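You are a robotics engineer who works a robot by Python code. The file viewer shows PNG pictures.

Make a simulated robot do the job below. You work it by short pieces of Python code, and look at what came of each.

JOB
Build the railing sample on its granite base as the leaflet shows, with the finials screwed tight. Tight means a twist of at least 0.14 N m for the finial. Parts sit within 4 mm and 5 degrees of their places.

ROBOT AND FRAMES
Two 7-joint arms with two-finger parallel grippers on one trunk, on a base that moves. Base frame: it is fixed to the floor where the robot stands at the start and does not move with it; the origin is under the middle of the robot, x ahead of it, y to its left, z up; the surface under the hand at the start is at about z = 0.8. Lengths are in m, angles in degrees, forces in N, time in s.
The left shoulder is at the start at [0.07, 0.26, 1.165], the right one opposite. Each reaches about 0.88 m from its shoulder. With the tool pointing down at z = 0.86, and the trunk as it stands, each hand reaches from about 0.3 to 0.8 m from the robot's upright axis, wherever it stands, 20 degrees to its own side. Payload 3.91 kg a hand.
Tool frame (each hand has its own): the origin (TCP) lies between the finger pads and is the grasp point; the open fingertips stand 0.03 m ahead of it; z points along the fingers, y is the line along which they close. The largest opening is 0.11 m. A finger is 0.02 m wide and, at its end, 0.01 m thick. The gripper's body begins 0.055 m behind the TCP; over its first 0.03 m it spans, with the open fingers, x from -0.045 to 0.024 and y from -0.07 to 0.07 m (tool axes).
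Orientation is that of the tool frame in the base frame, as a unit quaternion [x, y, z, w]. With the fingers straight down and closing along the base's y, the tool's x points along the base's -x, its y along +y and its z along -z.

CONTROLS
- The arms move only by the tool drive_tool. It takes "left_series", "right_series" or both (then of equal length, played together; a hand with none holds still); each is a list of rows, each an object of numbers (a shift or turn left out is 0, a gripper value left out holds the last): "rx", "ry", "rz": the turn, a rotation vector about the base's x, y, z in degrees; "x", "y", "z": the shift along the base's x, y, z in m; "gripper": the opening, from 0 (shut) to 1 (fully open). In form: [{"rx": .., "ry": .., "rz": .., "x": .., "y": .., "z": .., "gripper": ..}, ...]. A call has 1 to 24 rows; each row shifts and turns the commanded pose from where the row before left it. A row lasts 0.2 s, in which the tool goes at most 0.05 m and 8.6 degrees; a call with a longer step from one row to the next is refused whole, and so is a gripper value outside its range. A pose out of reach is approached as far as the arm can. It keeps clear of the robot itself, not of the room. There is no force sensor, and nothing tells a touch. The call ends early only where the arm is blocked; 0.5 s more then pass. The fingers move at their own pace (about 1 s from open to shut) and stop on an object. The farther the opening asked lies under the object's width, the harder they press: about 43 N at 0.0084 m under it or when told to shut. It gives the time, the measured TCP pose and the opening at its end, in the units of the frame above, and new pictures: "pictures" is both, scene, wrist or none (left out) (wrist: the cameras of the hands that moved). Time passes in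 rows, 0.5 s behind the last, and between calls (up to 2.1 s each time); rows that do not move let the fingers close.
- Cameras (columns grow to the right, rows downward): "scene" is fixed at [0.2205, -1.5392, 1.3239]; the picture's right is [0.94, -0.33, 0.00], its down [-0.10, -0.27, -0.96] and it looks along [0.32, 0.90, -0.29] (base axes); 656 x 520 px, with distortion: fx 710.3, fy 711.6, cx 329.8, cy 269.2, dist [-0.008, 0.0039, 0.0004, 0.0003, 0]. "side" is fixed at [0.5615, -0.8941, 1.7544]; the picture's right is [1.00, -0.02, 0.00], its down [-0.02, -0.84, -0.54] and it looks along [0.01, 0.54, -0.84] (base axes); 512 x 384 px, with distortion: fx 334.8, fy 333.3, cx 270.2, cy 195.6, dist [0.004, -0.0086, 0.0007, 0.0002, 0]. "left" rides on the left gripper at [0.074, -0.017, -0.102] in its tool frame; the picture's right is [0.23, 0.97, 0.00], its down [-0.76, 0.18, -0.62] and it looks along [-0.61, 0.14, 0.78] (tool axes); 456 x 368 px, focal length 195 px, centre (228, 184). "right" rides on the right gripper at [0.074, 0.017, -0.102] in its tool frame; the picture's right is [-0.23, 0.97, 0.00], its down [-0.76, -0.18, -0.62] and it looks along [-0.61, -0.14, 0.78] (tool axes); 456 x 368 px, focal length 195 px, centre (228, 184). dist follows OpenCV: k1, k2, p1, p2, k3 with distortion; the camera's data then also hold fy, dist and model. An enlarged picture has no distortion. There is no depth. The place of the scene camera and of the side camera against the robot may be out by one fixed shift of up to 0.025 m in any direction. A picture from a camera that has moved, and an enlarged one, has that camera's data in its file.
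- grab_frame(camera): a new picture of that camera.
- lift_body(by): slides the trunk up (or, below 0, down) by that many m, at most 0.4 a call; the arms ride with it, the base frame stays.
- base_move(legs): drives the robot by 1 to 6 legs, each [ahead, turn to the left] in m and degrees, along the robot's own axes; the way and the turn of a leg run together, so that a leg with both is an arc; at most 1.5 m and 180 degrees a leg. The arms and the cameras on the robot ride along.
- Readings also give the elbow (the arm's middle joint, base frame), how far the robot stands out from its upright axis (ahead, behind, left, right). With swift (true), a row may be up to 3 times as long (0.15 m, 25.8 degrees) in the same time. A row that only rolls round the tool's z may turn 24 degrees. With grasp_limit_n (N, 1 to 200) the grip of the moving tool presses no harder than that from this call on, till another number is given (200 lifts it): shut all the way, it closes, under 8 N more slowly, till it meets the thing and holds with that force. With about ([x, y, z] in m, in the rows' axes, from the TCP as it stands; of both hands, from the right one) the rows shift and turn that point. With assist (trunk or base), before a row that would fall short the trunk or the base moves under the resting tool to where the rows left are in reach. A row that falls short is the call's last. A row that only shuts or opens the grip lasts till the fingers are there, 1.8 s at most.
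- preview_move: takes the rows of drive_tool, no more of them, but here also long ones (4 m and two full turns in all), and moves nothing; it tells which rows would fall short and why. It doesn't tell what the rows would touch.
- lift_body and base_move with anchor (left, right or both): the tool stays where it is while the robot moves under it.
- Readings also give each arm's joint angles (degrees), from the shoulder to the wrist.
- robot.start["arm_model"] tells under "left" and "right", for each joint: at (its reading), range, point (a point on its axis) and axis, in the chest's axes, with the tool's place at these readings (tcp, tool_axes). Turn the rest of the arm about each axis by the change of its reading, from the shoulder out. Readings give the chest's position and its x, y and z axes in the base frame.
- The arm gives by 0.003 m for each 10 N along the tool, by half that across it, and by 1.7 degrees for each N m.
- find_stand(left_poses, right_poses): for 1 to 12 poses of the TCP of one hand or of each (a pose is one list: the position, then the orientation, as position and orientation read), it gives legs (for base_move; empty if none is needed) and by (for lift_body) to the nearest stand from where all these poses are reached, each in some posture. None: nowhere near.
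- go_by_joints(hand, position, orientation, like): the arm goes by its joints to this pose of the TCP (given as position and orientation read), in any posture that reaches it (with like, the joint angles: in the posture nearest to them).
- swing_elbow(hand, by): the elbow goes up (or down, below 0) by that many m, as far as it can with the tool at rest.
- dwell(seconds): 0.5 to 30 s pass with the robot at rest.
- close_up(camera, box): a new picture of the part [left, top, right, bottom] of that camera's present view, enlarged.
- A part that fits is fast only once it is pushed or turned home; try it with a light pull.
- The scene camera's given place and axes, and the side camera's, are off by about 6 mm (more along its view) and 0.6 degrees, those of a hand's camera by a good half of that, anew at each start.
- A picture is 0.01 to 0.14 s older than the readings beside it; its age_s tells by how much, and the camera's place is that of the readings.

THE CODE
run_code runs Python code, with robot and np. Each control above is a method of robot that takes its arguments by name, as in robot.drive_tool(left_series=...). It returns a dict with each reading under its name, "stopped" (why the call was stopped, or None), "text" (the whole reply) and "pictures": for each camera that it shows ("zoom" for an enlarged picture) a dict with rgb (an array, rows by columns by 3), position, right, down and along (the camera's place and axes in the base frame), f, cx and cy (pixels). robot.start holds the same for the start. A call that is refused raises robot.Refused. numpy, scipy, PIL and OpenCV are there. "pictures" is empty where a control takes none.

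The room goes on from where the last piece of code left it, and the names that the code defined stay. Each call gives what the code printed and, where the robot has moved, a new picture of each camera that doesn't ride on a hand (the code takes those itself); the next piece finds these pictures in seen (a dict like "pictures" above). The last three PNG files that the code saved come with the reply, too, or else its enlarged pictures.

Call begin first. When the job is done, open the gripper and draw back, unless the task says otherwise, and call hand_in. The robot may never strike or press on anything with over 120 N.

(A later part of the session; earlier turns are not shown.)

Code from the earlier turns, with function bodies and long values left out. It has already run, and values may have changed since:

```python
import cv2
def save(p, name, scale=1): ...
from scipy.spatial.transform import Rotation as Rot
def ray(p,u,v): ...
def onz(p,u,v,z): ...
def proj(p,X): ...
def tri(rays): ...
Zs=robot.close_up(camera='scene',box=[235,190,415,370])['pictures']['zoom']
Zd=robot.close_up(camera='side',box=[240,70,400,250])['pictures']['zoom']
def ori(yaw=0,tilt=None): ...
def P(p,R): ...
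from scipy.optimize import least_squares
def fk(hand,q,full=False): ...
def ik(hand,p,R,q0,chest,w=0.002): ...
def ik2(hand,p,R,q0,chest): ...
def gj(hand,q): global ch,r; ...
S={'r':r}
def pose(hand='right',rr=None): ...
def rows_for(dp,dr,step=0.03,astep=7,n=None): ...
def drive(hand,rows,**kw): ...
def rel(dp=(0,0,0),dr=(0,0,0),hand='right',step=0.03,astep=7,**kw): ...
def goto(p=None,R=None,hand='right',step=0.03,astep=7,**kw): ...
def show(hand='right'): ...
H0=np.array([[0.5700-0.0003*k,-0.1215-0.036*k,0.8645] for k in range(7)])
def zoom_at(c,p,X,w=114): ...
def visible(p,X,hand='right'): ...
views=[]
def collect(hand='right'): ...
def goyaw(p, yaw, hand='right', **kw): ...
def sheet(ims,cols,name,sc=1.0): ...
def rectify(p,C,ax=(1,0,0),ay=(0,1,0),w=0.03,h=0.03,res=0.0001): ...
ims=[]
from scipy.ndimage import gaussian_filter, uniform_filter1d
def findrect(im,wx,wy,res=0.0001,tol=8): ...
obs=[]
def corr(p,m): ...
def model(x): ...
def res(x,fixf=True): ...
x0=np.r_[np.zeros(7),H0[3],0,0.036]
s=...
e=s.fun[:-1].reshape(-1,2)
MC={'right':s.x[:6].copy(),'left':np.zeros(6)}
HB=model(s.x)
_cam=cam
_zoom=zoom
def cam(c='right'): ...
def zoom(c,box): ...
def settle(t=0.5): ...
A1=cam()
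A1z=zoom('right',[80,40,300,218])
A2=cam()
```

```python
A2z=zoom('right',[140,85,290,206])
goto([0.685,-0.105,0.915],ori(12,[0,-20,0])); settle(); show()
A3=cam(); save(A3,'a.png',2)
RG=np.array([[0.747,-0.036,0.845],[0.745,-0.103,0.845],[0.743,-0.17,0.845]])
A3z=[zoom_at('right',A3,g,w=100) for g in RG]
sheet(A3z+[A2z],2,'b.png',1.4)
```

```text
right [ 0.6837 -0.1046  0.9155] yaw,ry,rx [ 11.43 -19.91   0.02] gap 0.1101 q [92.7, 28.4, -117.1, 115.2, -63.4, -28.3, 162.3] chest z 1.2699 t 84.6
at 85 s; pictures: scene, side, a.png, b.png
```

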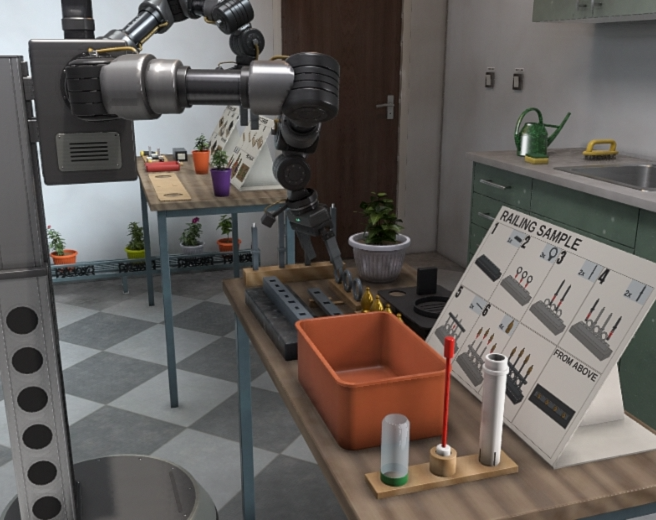

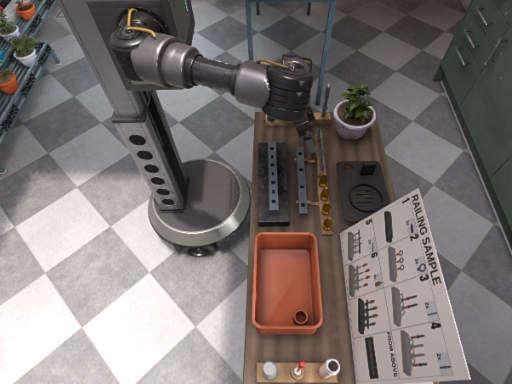

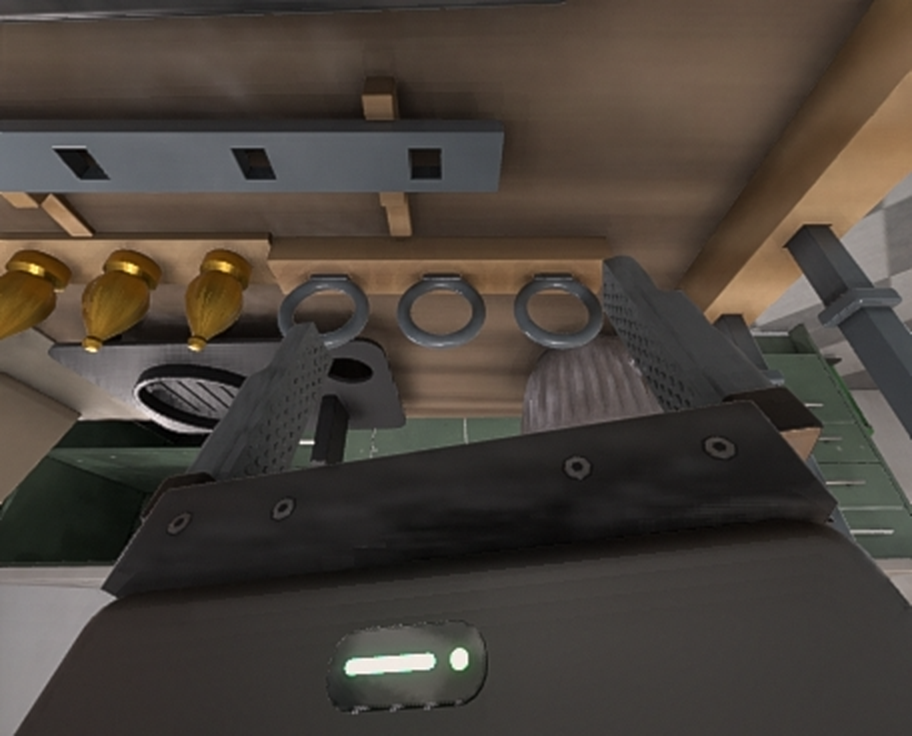

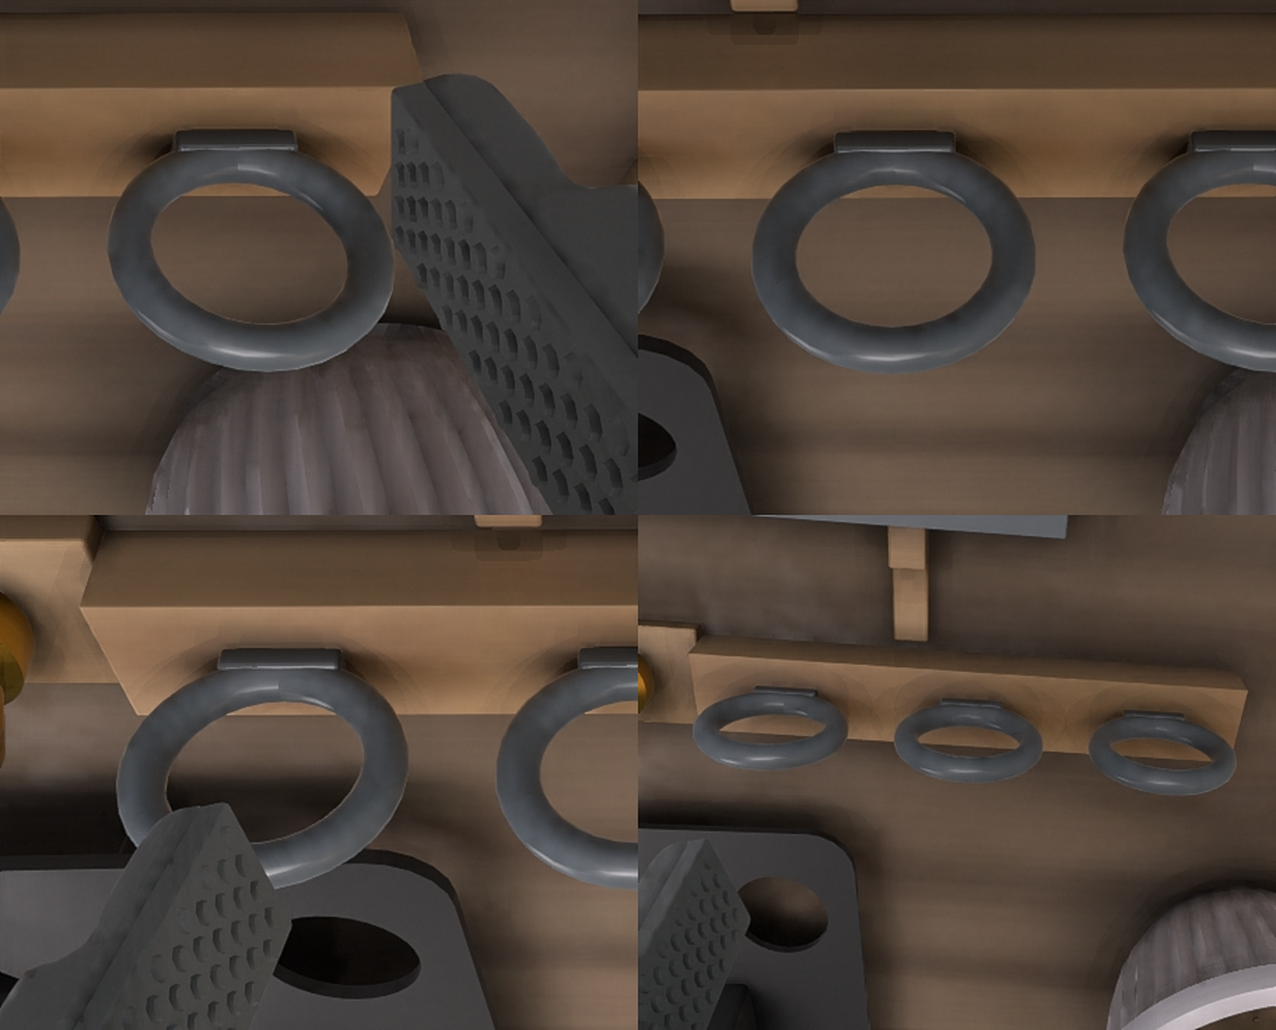

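```python
def rays(p,uv):
    uv=np.asarray(uv,float)
    d=p['along']+np.outer((uv[:,0]-p['cx'])/p['f'],p['right'])+np.outer((uv[:,1]-p['cy'])/p.get('fy',p['f']),p['down'])
    return d/np.linalg.norm(d,axis=1)[:,None]
def circle(C,yaw,Rr,n=360,lean=0):
    t=np.linspace(0,2*np.pi,n,endpoint=False); e=np.array([-np.sin(yaw),np.cos(yaw),0]); nn=np.array([np.cos(yaw),np.sin(yaw),0])
    return C+Rr*(np.outer(np.cos(t),e)+np.outer(np.sin(t),np.array([0,0,1])*np.cos(lean)+nn*np.sin(lean)))
def raydist(p,uv,pts):
    D=rays(p,uv); Q=pts-p['position']
    return np.sqrt(np.maximum((Q**2).sum(1)[None]-(D@Q.T)**2,0)).min(1)
def ringcontour(p):
    im=gaussian_filter(p['rgb'].astype(float),(0.8,0.8,0))
    m=((im[...,2]-im[...,0])>-6).astype(np.uint8)
    cs,_=cv2.findContours(m,cv2.RETR_LIST,cv2.CHAIN_APPROX_NONE)
    return np.concatenate([c[:,0,:] for c in cs if len(c)>40]).astype(float)+0.5
RINGS=[]
for k in range(3):
    x=np.r_[RG[k],0,0.0205,0.0038]
    ps=[A1z,A2z,A3z[k]]; cs=[ringcontour(p)[::2] for p in ps]
    for thr in (0.006,0.003,0.0015,0.0008):
        sel=[c[np.abs(raydist(p,c,circle(x[:3],x[3],x[4]))-x[5])<thr] for p,c in zip(ps,cs)]
        f=lambda x: np.concatenate([raydist(p,c,circle(x[:3],x[3],x[4]))-x[5] for p,c in zip(ps,sel)])*1000
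        s_=least_squares(f,x,loss='cauchy',f_scale=thr*300,x_scale=[.001,.001,.001,.05,.001,.001]); x=s_.x
    print(x[:3],np.degrees(x[3]),x[4:],np.std(s_.fun),[len(c) for c in sel]); RINGS.append(x)
def draw(p,lines,color=(255,0,0),sc=2,im=None):
    if im is None: im=cv2.resize(p['rgb'],None,fx=sc,fy=sc,interpolation=cv2.INTER_CUBIC)
    for L in lines:
        uv=(proj(p,np.array(L))*sc-0.5)
        cv2.polylines(im,[np.round(uv*16).astype(np.int32).reshape(-1,1,2)],False,color,1,cv2.LINE_AA,4)
    return im
sheet([draw(p,[circle(x[:3],x[3],x[4]) for x in RINGS],sc=1.4) for p in [A1z,A2z,A3z[0],A3z[1]]],2,'a.png')
x=RINGS[1]
def onx(p,u,v,X):
    o,d=ray(p,u,v); return o+d*(X-o[0])/d[0]
for u,v in [(836-638,131),(955-638,131),(836-638,150),(955-638,150)]: print(onx(A3z[1],u/1.4,v/1.4,x[0]-0.004))
```

```text
[ 0.7437 -0.0445  0.845 ] 5.036029549722302 [0.0227 0.0031] 0.4666978148939321 [34, 106, 194]
[ 0.743  -0.114   0.8455] -1.4163097500957826 [0.021  0.0034] 0.3292845535641342 [63, 117, 394]
[ 0.7418 -0.1792  0.8451] -0.8882179098460568 [0.0211 0.0035] 0.3568081959205366 [109, 117, 246]
[ 0.739  -0.1247  0.8196]
[ 0.739  -0.1029  0.8202]
[ 0.739  -0.1245  0.8244]
[ 0.739  -0.103   0.8249]
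at 85 s; pictures: a.png
```

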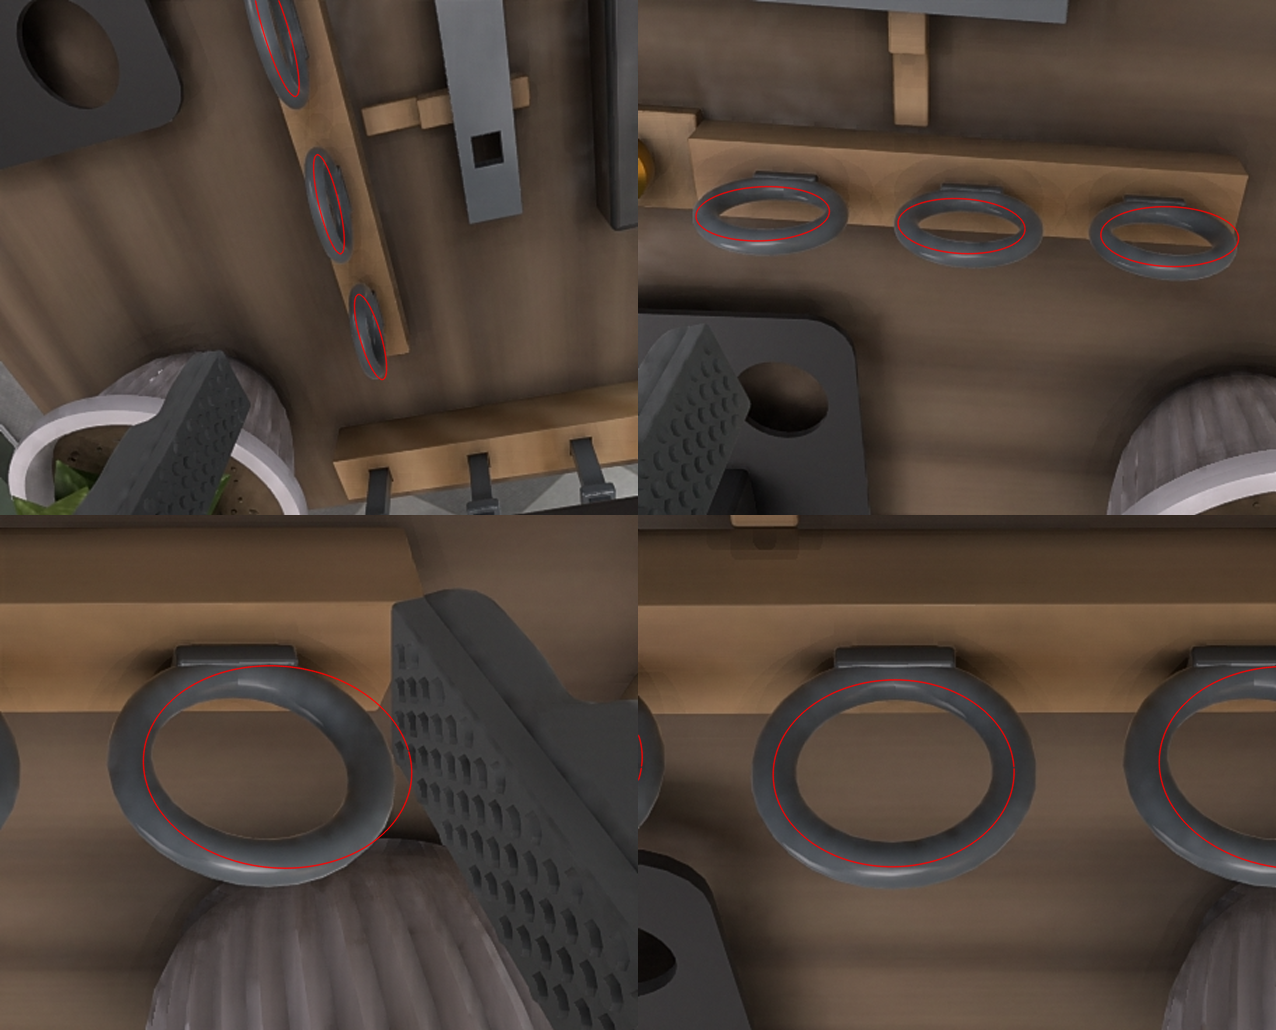

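```python
RINGS[0]=np.r_[2*RINGS[1][:3]-RINGS[2][:3],RINGS[1][3:]]
goto([0.68,-0.10,0.99],ori(40)); goto([0.68,-0.03,1.03],ori(90)); goto([0.68,0.0,1.03],ori(90,[20,0,0])); settle(); show()
B1=cam(); save(B1,'a.png',2)
BARS=np.array([[0.576,0.071,0.95],[0.642,0.069,0.985],[0.707,0.066,0.95],[0.773,0.066,0.985]])
B1z=[zoom_at('right',B1,b-[0,0,(b[2]-0.83)*0.4],w=170) for b in BARS]
sheet(B1z,2,'b.png',1.4)
```

```text
right [ 0.6824 -0.001   1.0293] yaw,ry,rx [89.83  0.05 20.44] gap 0.1101 q [104.0, 26.4, -110.4, 107.7, -52.4, 10.6, 83.7] chest z 1.2715 t 89.7
at 90 s; pictures: scene, side, a.png, b.png
```

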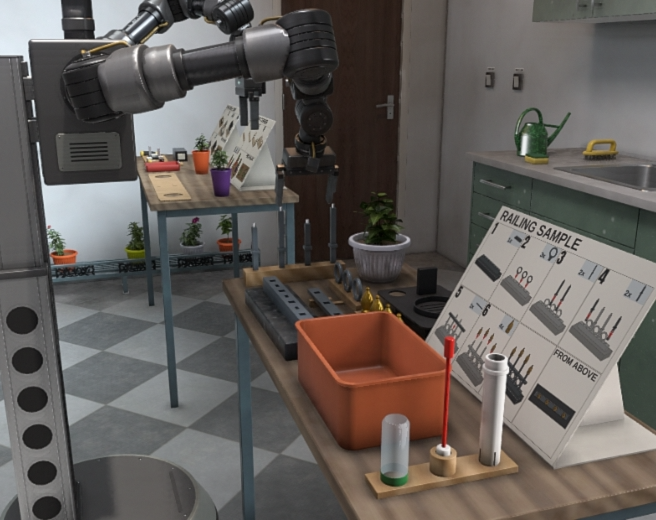

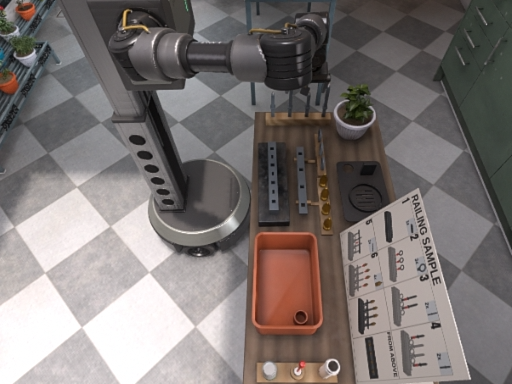

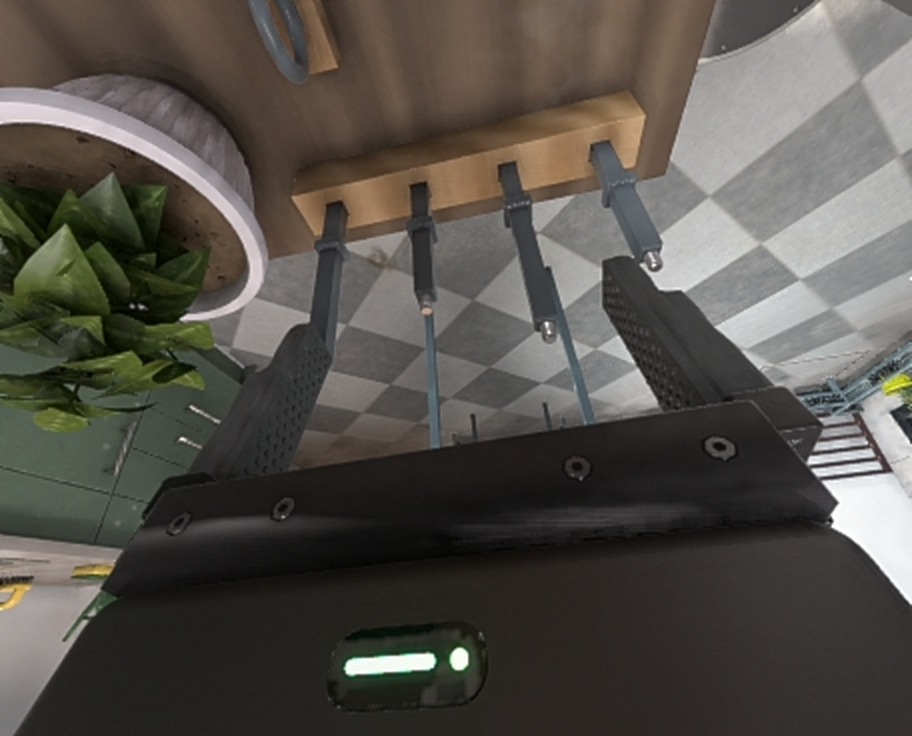

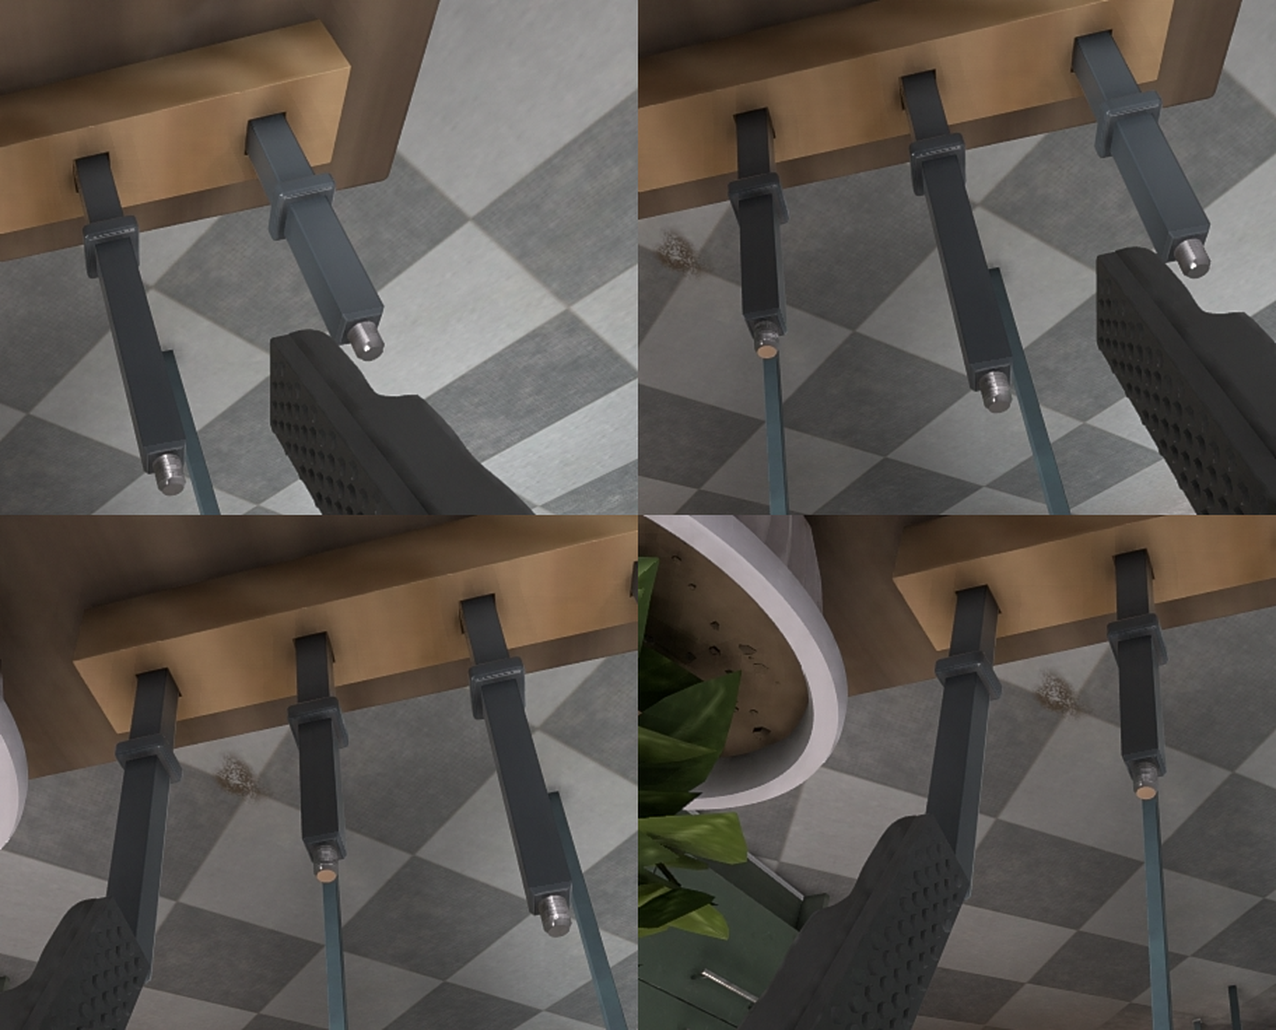

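```python
goto([0.70,0.03,1.075],ori(90)); settle(); show()
B2=cam(); B2z=[zoom_at('right',B2,b-[0,0,0.03],w=130) for b in BARS]
sheet(B2z,2,'a.png',1.4)
goto([0.66,0.065,1.075],ori(20)); settle(); show()
B3=cam(); B3z=[zoom_at('right',B3,b-[0,0,0.03],w=130) for b in BARS]
sheet(B3z,2,'b.png',1.4); sheet([B2,B3],2,'c.png',1.6)
```

```text
right [0.7008 0.0298 1.0753] yaw,ry,rx [90.    0.41 -0.41] gap 0.1101 q [113.0, 7.0, -113.2, 93.9, -68.6, 21.8, 86.3] chest z 1.2693 t 91.3
right [0.659  0.0651 1.0751] yaw,ry,rx [20.28 -0.08 -0.45] gap 0.1101 q [111.9, 4.1, -107.9, 100.0, -70.6, 18.7, 165.5] chest z 1.2705 t 94.5
at 95 s; pictures: scene, side, a.png, b.png, c.png
```

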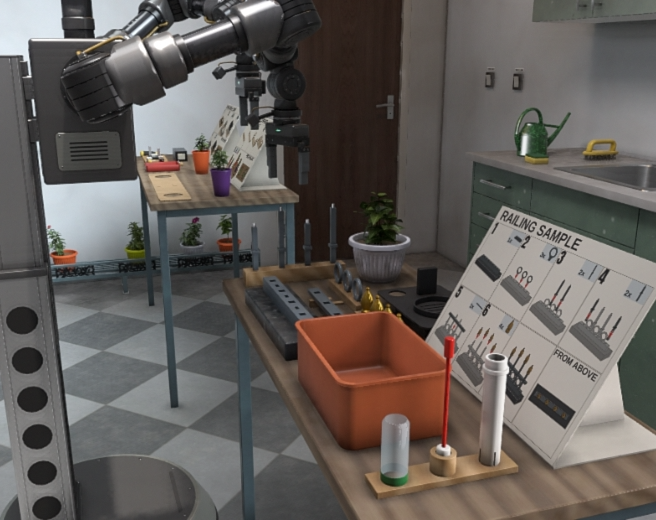

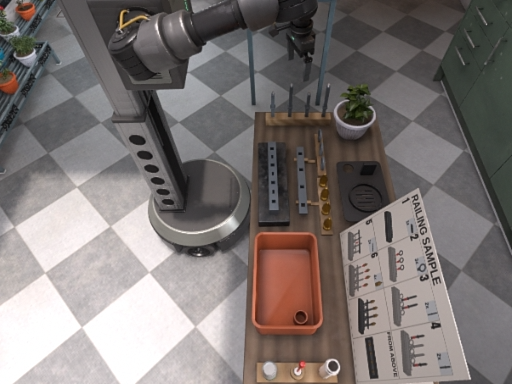

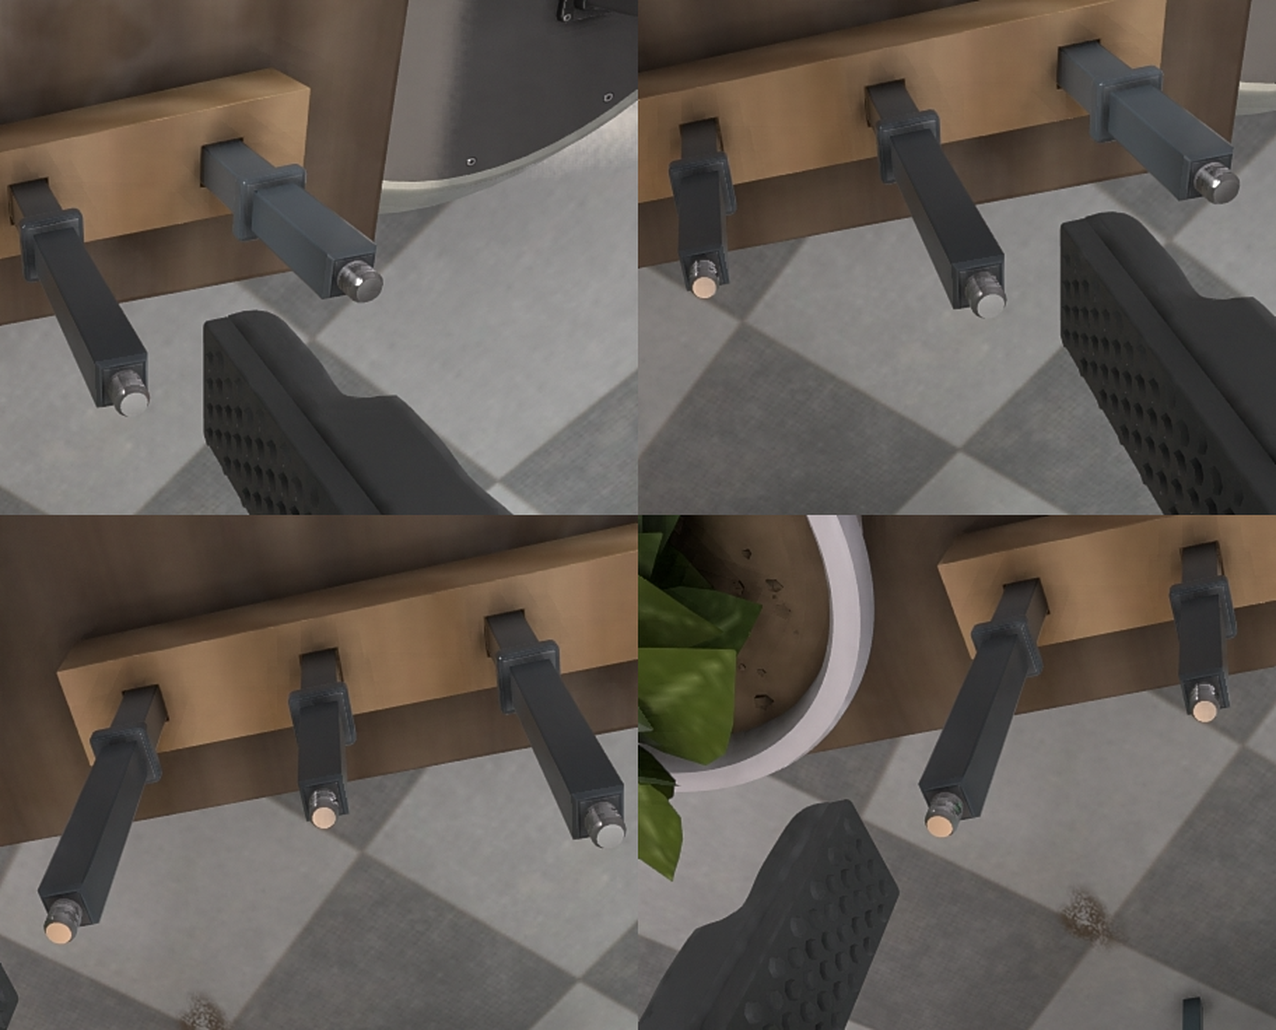

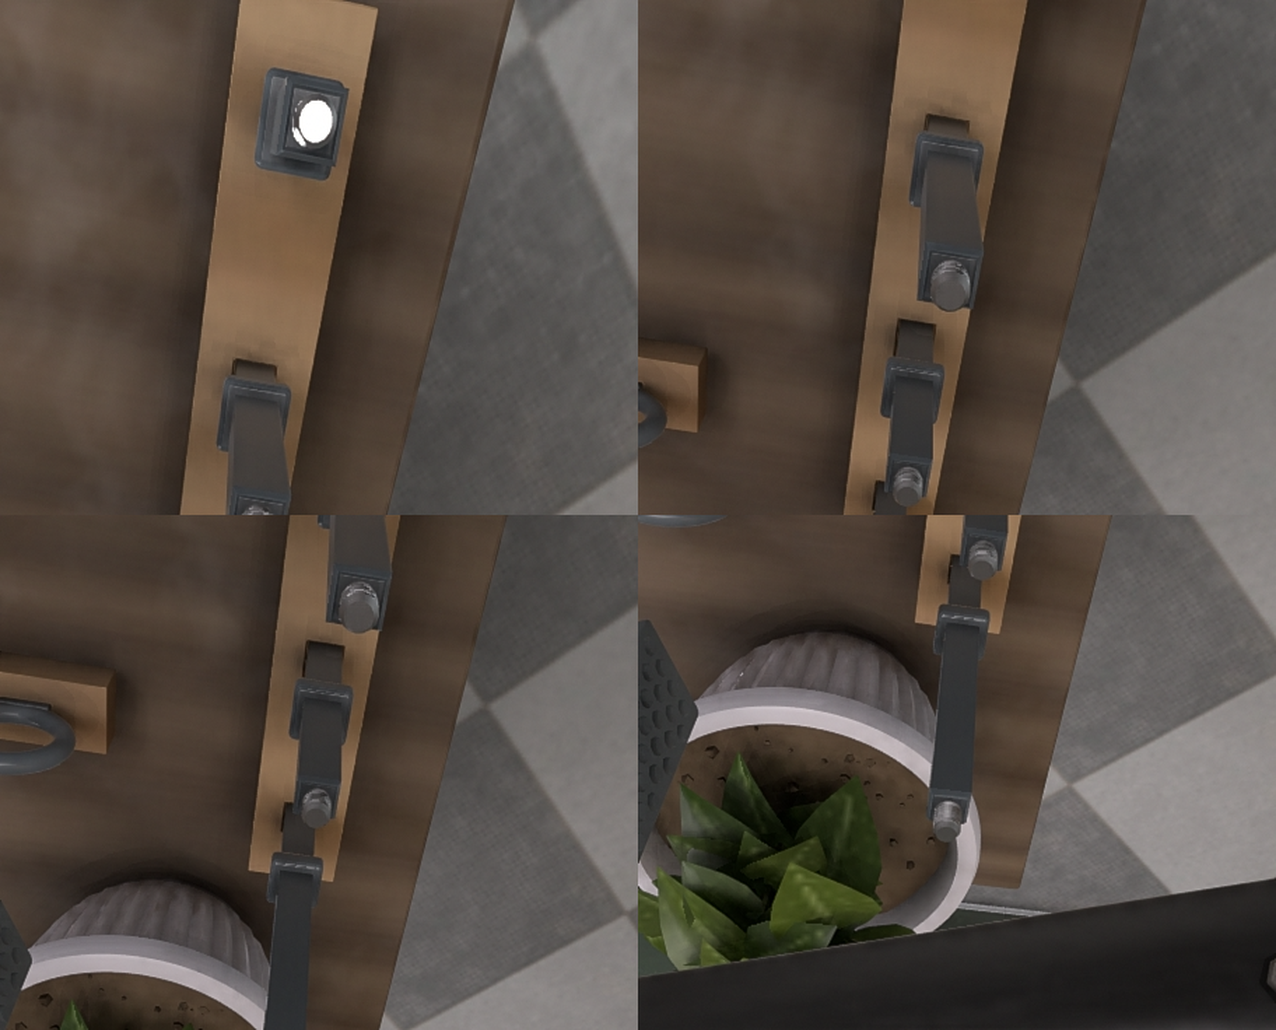

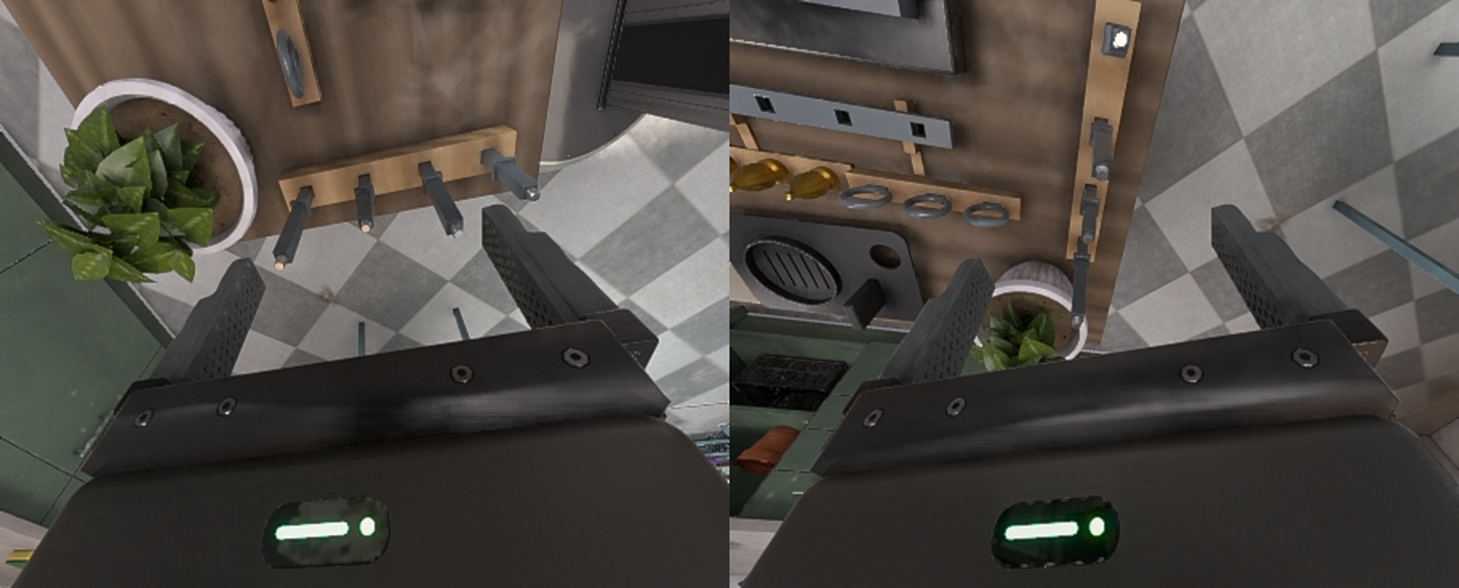

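```python
def sray(ps,u,v,sc=1.4,cols=2):
    h,w=ps[0]['rgb'].shape[:2]; u/=sc; v/=sc
    k=int(v//h)*cols+int(u//w); return ray(ps[k],u%w,v%h)
pk=[[(B1z,369,349),(B2z,366,287),(B3z,316,121)],[(B1z,998,401),(B2z,990,305),(B3z,950,290)],[(B1z,326,874),(B2z,323,817),(B3z,316,810)],[(B2z,940,825),(B3z,946,829)],
[(B1z,350,67),(B2z,309,88)],[(B1z,76,661),(B2z,59,671),(B3z,249,870)]]
T=[]
for o in pk:
    X,e=tri([sray(*a) for a in o]); print(X,np.round(e,4)); T.append(X)
BARS=np.array(T[:4]); print('holder yaw',np.degrees(np.arctan2(*(T[5]-T[4])[[1,0]])))
Sb=zoom('scene',[255,262,364,348]); Sbar=zoom('scene',[240,195,349,281])
save(Sb,'a.png',2); save(Sbar,'b.png',2)
Db=zoom('side',[250,135,335,220]); save(Db,'c.png',2)
```

```text
[0.5758 0.0685 0.9474] [0.0002 0.0003 0.0001]
[0.6408 0.0671 0.9828] [0.0004 0.0008 0.0005]
[0.7058 0.0659 0.9476] [0.0009 0.0005 0.0014]
[0.7705 0.064  0.9832] [0.0007 0.0007]
[0.5476 0.0516 0.8325] [0.0001 0.0001]
[0.7973 0.046  0.833 ] [0.0002 0.0006 0.0005]
holder yaw -1.295791710253786
at 95 s; pictures: a.png, b.png, c.png
```

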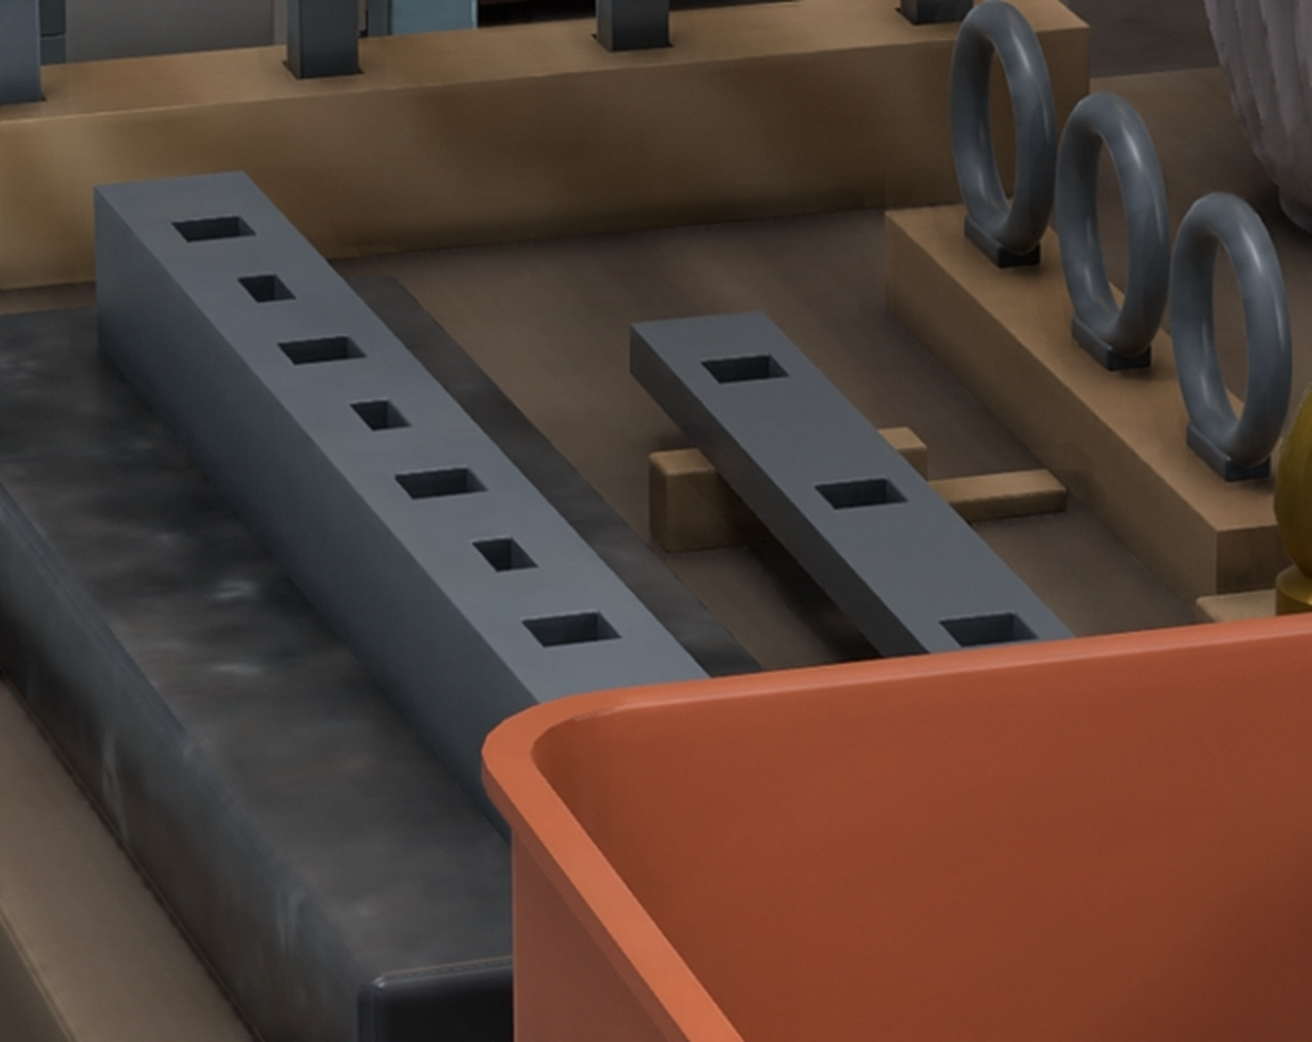

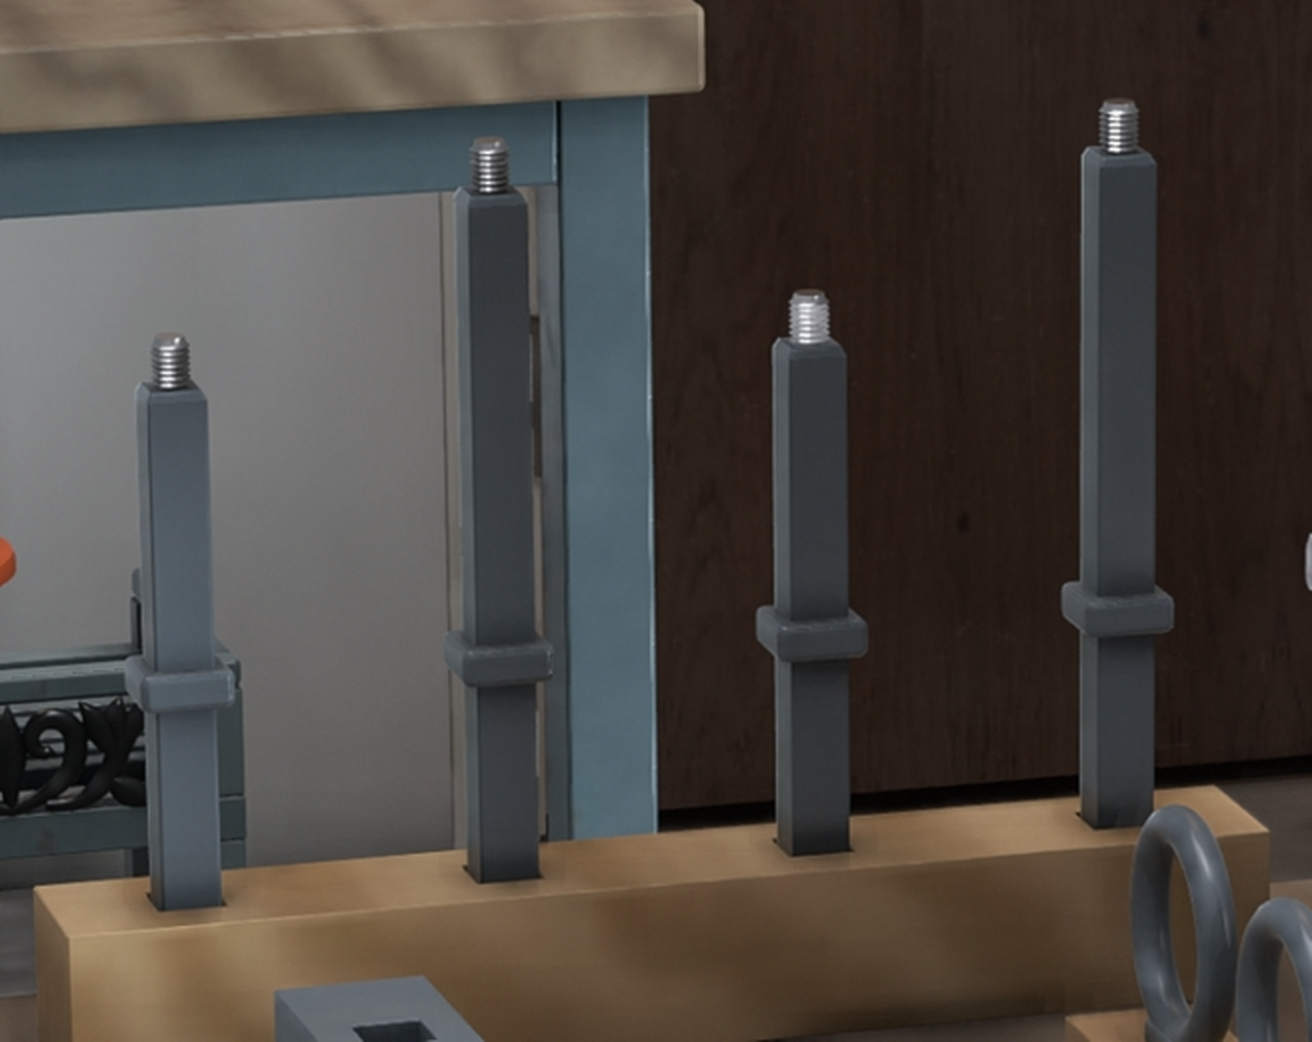

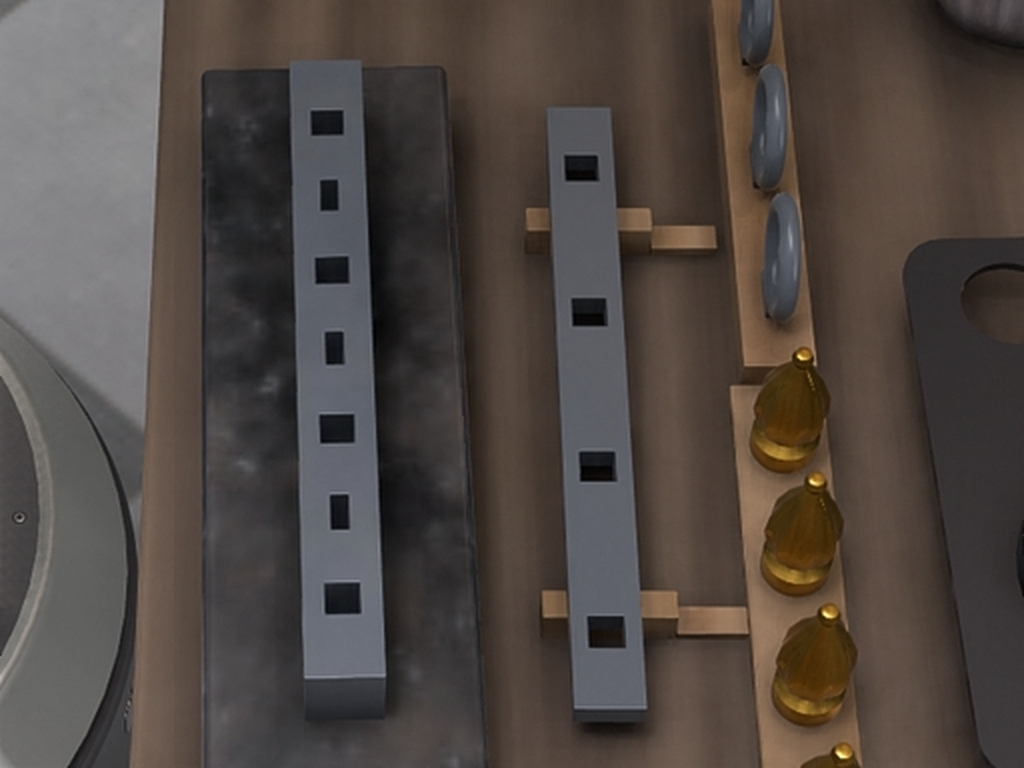

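```python
so=[(Sb,uv,HB[k]) for k,uv in enumerate([(214,228),(266,288),(321,350),(380,415),(440,483),(505,554),(572,629)])]
so+=[(Sbar,uv,T[k]) for k,uv in enumerate([(169,338),(488,142),(808,294),(1118,103),(70,938),(1268,830)])]
f=lambda m: np.r_[np.concatenate([proj(corr(p,m),X)-np.array(uv)/2 for p,uv,X in so]),m[:3]/0.02,m[3:]/0.01]
s_=least_squares(f,np.zeros(6),x_scale=0.001); print(s_.x,s_.fun[:-6].reshape(-1,2).round(1).T); MC['scene']=s_.x
do=[(Db,np.array(uv)/2,HB[k]) for k,uv in enumerate([(327,122),(329,195),(332,270),(334,348),(337,428),(339,511),(342,598)])]
do+=[(Zd,np.array(uv)/1.5,T[k]) for k,uv in enumerate([(234,72),(293,47),(348,74),(411,47)])]
f=lambda m: np.r_[np.concatenate([proj(corr(p,m),X)-np.array(uv) for p,uv,X in do]),m[:3]/0.02,m[3:]/0.01]
s_=least_squares(f,np.zeros(6),x_scale=0.001); print(s_.x,s_.fun[:-6].reshape(-1,2).round(1).T); MC['side']=s_.x
Sbar=corr(Sbar,MC['scene']); Sb=corr(Sb,MC['scene']); Db=corr(Db,MC['side']); Zs=corr(Zs,MC['scene']); Zd=corr(Zd,MC['side'])
def ony(p,u,v,Y):
    o,d=ray(p,u,v); return o+d*(Y-o[1])/d[1]
for nm,u,v,dy in [('shoulder',498,200,-0.005),('chamfer end',498,208,-0.006),('collar top',507,652,-0.009),('collar bot',507,685,-0.009),('collarL',463,668,-0.009),('collarR',553,668,-0.009),('barL',470,400,-0.006),('barR',531,400,-0.006),('holder',510,880,-0.006),('studL',470,170,0),('studR',508,170,0)]:
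    print(nm,ony(Sbar,u/2,v/2,BARS[1][1]+dy))
# pot
pr=[(Zs,np.array(uv)/1.8) for uv in [(714,258),(1036,262),(875,291),(770,280),(980,283),(760,228),(990,231)]]+[(Zd,np.array(uv)/1.5) for uv in [(428,140),(561,145),(495,184),(450,172),(540,175)]]+[(B2,np.array(uv)/1.6) for uv in [(73,122),(120,80),(246,150),(250,210),(200,100)]]
def f(x):
    t=np.linspace(0,2*np.pi,720); c=np.c_[x[0]+x[3]*np.cos(t),x[1]+x[3]*np.sin(t),np.full(720,x[2])]
    return [raydist(p,[uv],c)[0] for p,uv in pr]
s_=least_squares(f,[0.86,0.04,0.91,0.075]); print('pot',s_.x,s_.fun.round(4))
print('leaf',tri([ray(Zs,738/1.8,114/1.8),ray(Zd,449/1.5,80/1.5)]), 'top',tri([ray(Zs,850/1.8,12/1.8),ray(Zd,500/1.5,48/1.5)]))
```

```text
[-0.0182 -0.0191  0.001  -0.0069  0.0003 -0.0023] [[-1.9 -0.9 -0.2 -0.3  0.6  0.4  0.7  1.   1.4  0.5  0.1 -1.1 -0.3]
 [-2.1 -1.8 -1.1 -0.5  0.1  0.9  1.5  2.3  0.7  0.6 -1.1  1.5 -1.1]]
[-0.0123 -0.0076 -0.0018 -0.006  -0.0036  0.0017] [[-0.8 -0.4 -0.5 -0.1 -0.1  0.4  0.5  0.   0.3  1.1  0.6]
 [ 0.8  0.4  0.2 -0.1 -0.1 -0.2 -0.7  0.7  0.1 -1.  -0.2]]
shoulder [0.6407 0.0621 0.9725]
chamfer end [0.6404 0.0611 0.9712]
collar top [0.6398 0.0581 0.8815]
collar bot [0.6396 0.0581 0.8747]
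collarL [0.6306 0.0581 0.8791]
collarR [0.6492 0.0581 0.8774]
barL [0.634  0.0611 0.9329]
barR [0.6464 0.0611 0.9319]
holder [0.6403 0.0611 0.8331]
studL [0.6365 0.0671 0.9778]
studR [0.6442 0.0671 0.9773]
pot [0.8681 0.0058 0.9012 0.0736] [0.0003 0.0031 0.0015 0.0014 0.0011 0.0025 0.0008 0.0006 0.0017 0.0022 0.0014 0.0018 0.0011 0.0016 0.0031 0.0031 0.0017]
leaf (array([0.8099, 0.0291, 0.9661]), [0.00031658977849105205, 0.0003165897784911008]) top (array([0.8577, 0.0214, 1.0126]), [0.003704245864134369, 0.0037042458641342274])
at 95 s; pictures: none, as the robot has not moved
```

```python
def grip(g,hand='right',**kw):
    ok=drive(hand,[{'gripper':float(g)}],**kw); return S['r'][hand+'_finger_gap']
def fine(p=None,R=None,hand='right',n=2,tol=0.0003,**kw):
    ok=goto(p,R,hand,**kw)
    for i in range(n):
        p0,R0_=pose(hand)
        ep=0 if p is None else np.linalg.norm(p0-p); er=0 if R is None else np.degrees((R*R0_.inv()).magnitude())
        if not ok or (ep<tol and er<0.2): break
        ok=goto(p,R,hand)
    return ok
goto([0.68,-0.10,1.05],ori(89)); grip(0.3)
g=RINGS[2][:3]
goto(g+[0,0,0.09],ori(88.9)); fine(g+[0,0,0.062],ori(88.9)); show()
p=cam(); z=zoom('right',[170,60,310,173])
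pp,R=pose()
tip=[pp+R.apply([a,b,0.03]) for a,b in [(0.01,0.0165),(-0.01,0.0165)]]; tip2=[pp+R.apply([a,b,0.03]) for a,b in [(0.01,-0.0165),(-0.01,-0.0165)]]
save(draw(z,[circle(g,np.radians(-1.1),0.021),tip,tip2]),'a.png')
sc=cam('scene'); z=zoom_at('scene',sc,g+[0,0,0.02],w=110); save(draw(z,[circle(g,np.radians(-1.1),0.021),tip,tip2],sc=1.5),'b.png')
```

```text
right [ 0.7422 -0.1785  0.9076] yaw,ry,rx [89.27 -0.08 -0.41] gap 0.0333 q [96.5, 28.3, -125.0, 87.1, -58.6, 6.8, 60.0] chest z 1.2706 t 102.1
at 102 s; pictures: scene, side, a.png, b.png
```

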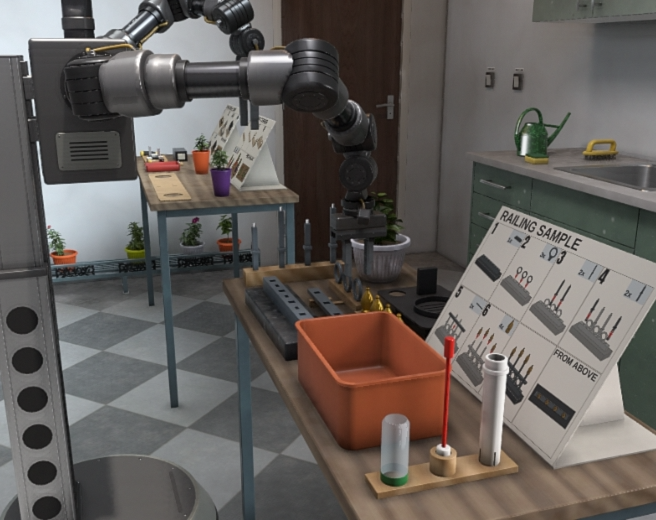

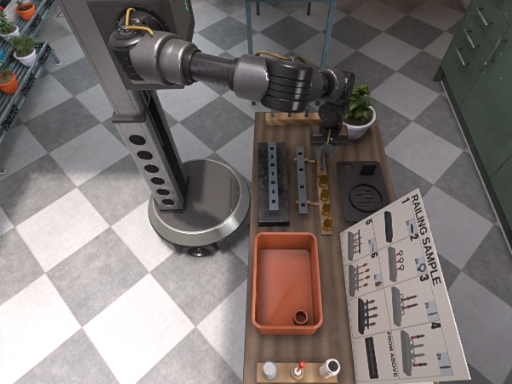

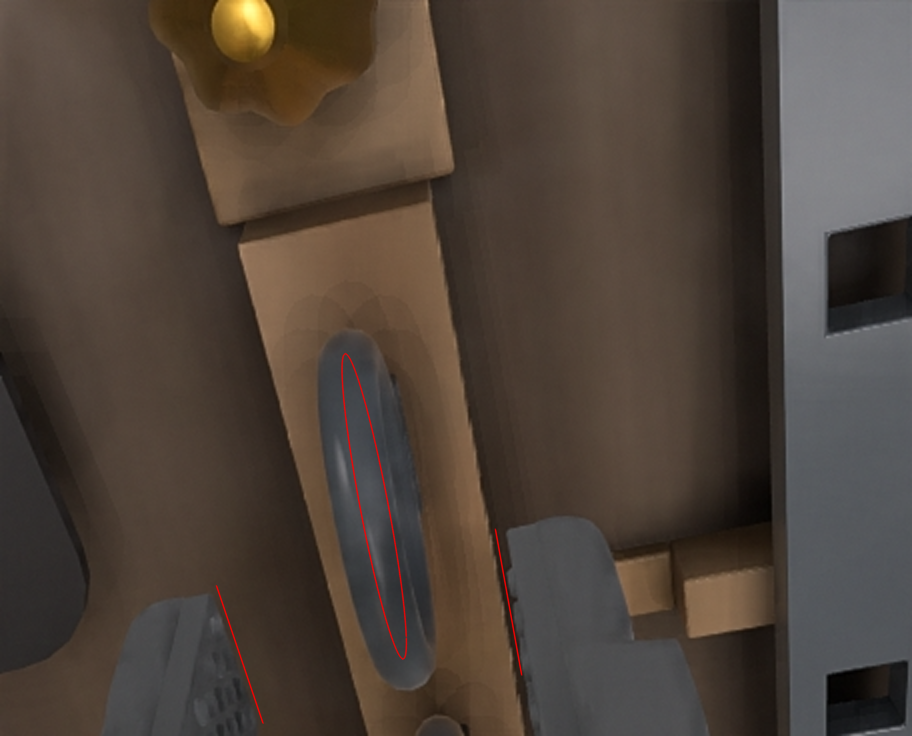

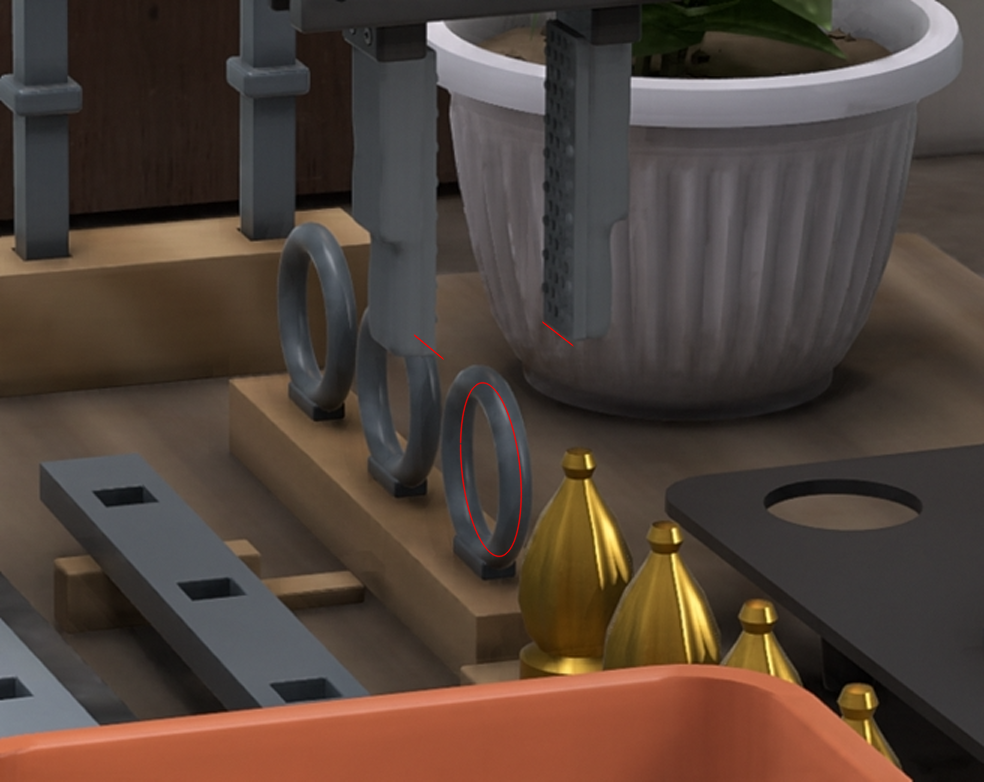

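```python
rel([0,0,-0.045],step=0.015); fine(g+[0,0,0.0115],ori(88.9),n=1); show()
print(grip(0.0,grasp_limit_n=40)); settle(); show(); GR=pose()
p=cam(); z1=zoom('right',[170,90,310,203])
rel([0,0,0.03],step=0.008); rel([0,0,0.02]); settle(); show()
z2=zoom('right',[170,90,310,203]); sheet([z1,z2],2,'a.png',1.5)
z=zoom_at('scene',sc,pose()[0]+[0,0,-0.02],w=110); save(z,'b.png',1.5)
```

```text
right [ 0.7413 -0.1803  0.8562] yaw,ry,rx [88.7   0.16  0.16] gap 0.0333 q [90.3, 27.1, -125.3, 81.8, -55.0, 5.2, 57.6] chest z 1.272 t 104.4
0.0073
right [ 0.7414 -0.1802  0.8559] yaw,ry,rx [88.7   0.25 -0.24] gap 0.0073 q [90.3, 26.7, -125.4, 81.4, -55.4, 5.3, 57.7] chest z 1.272 t 105.6
right [ 0.7418 -0.1794  0.9077] yaw,ry,rx [88.7   0.41 -0.08] gap 0.0073 q [96.4, 28.3, -124.8, 86.5, -58.9, 7.6, 60.0] chest z 1.2701 t 108.0
at 108 s; pictures: scene, side, a.png, b.png
```

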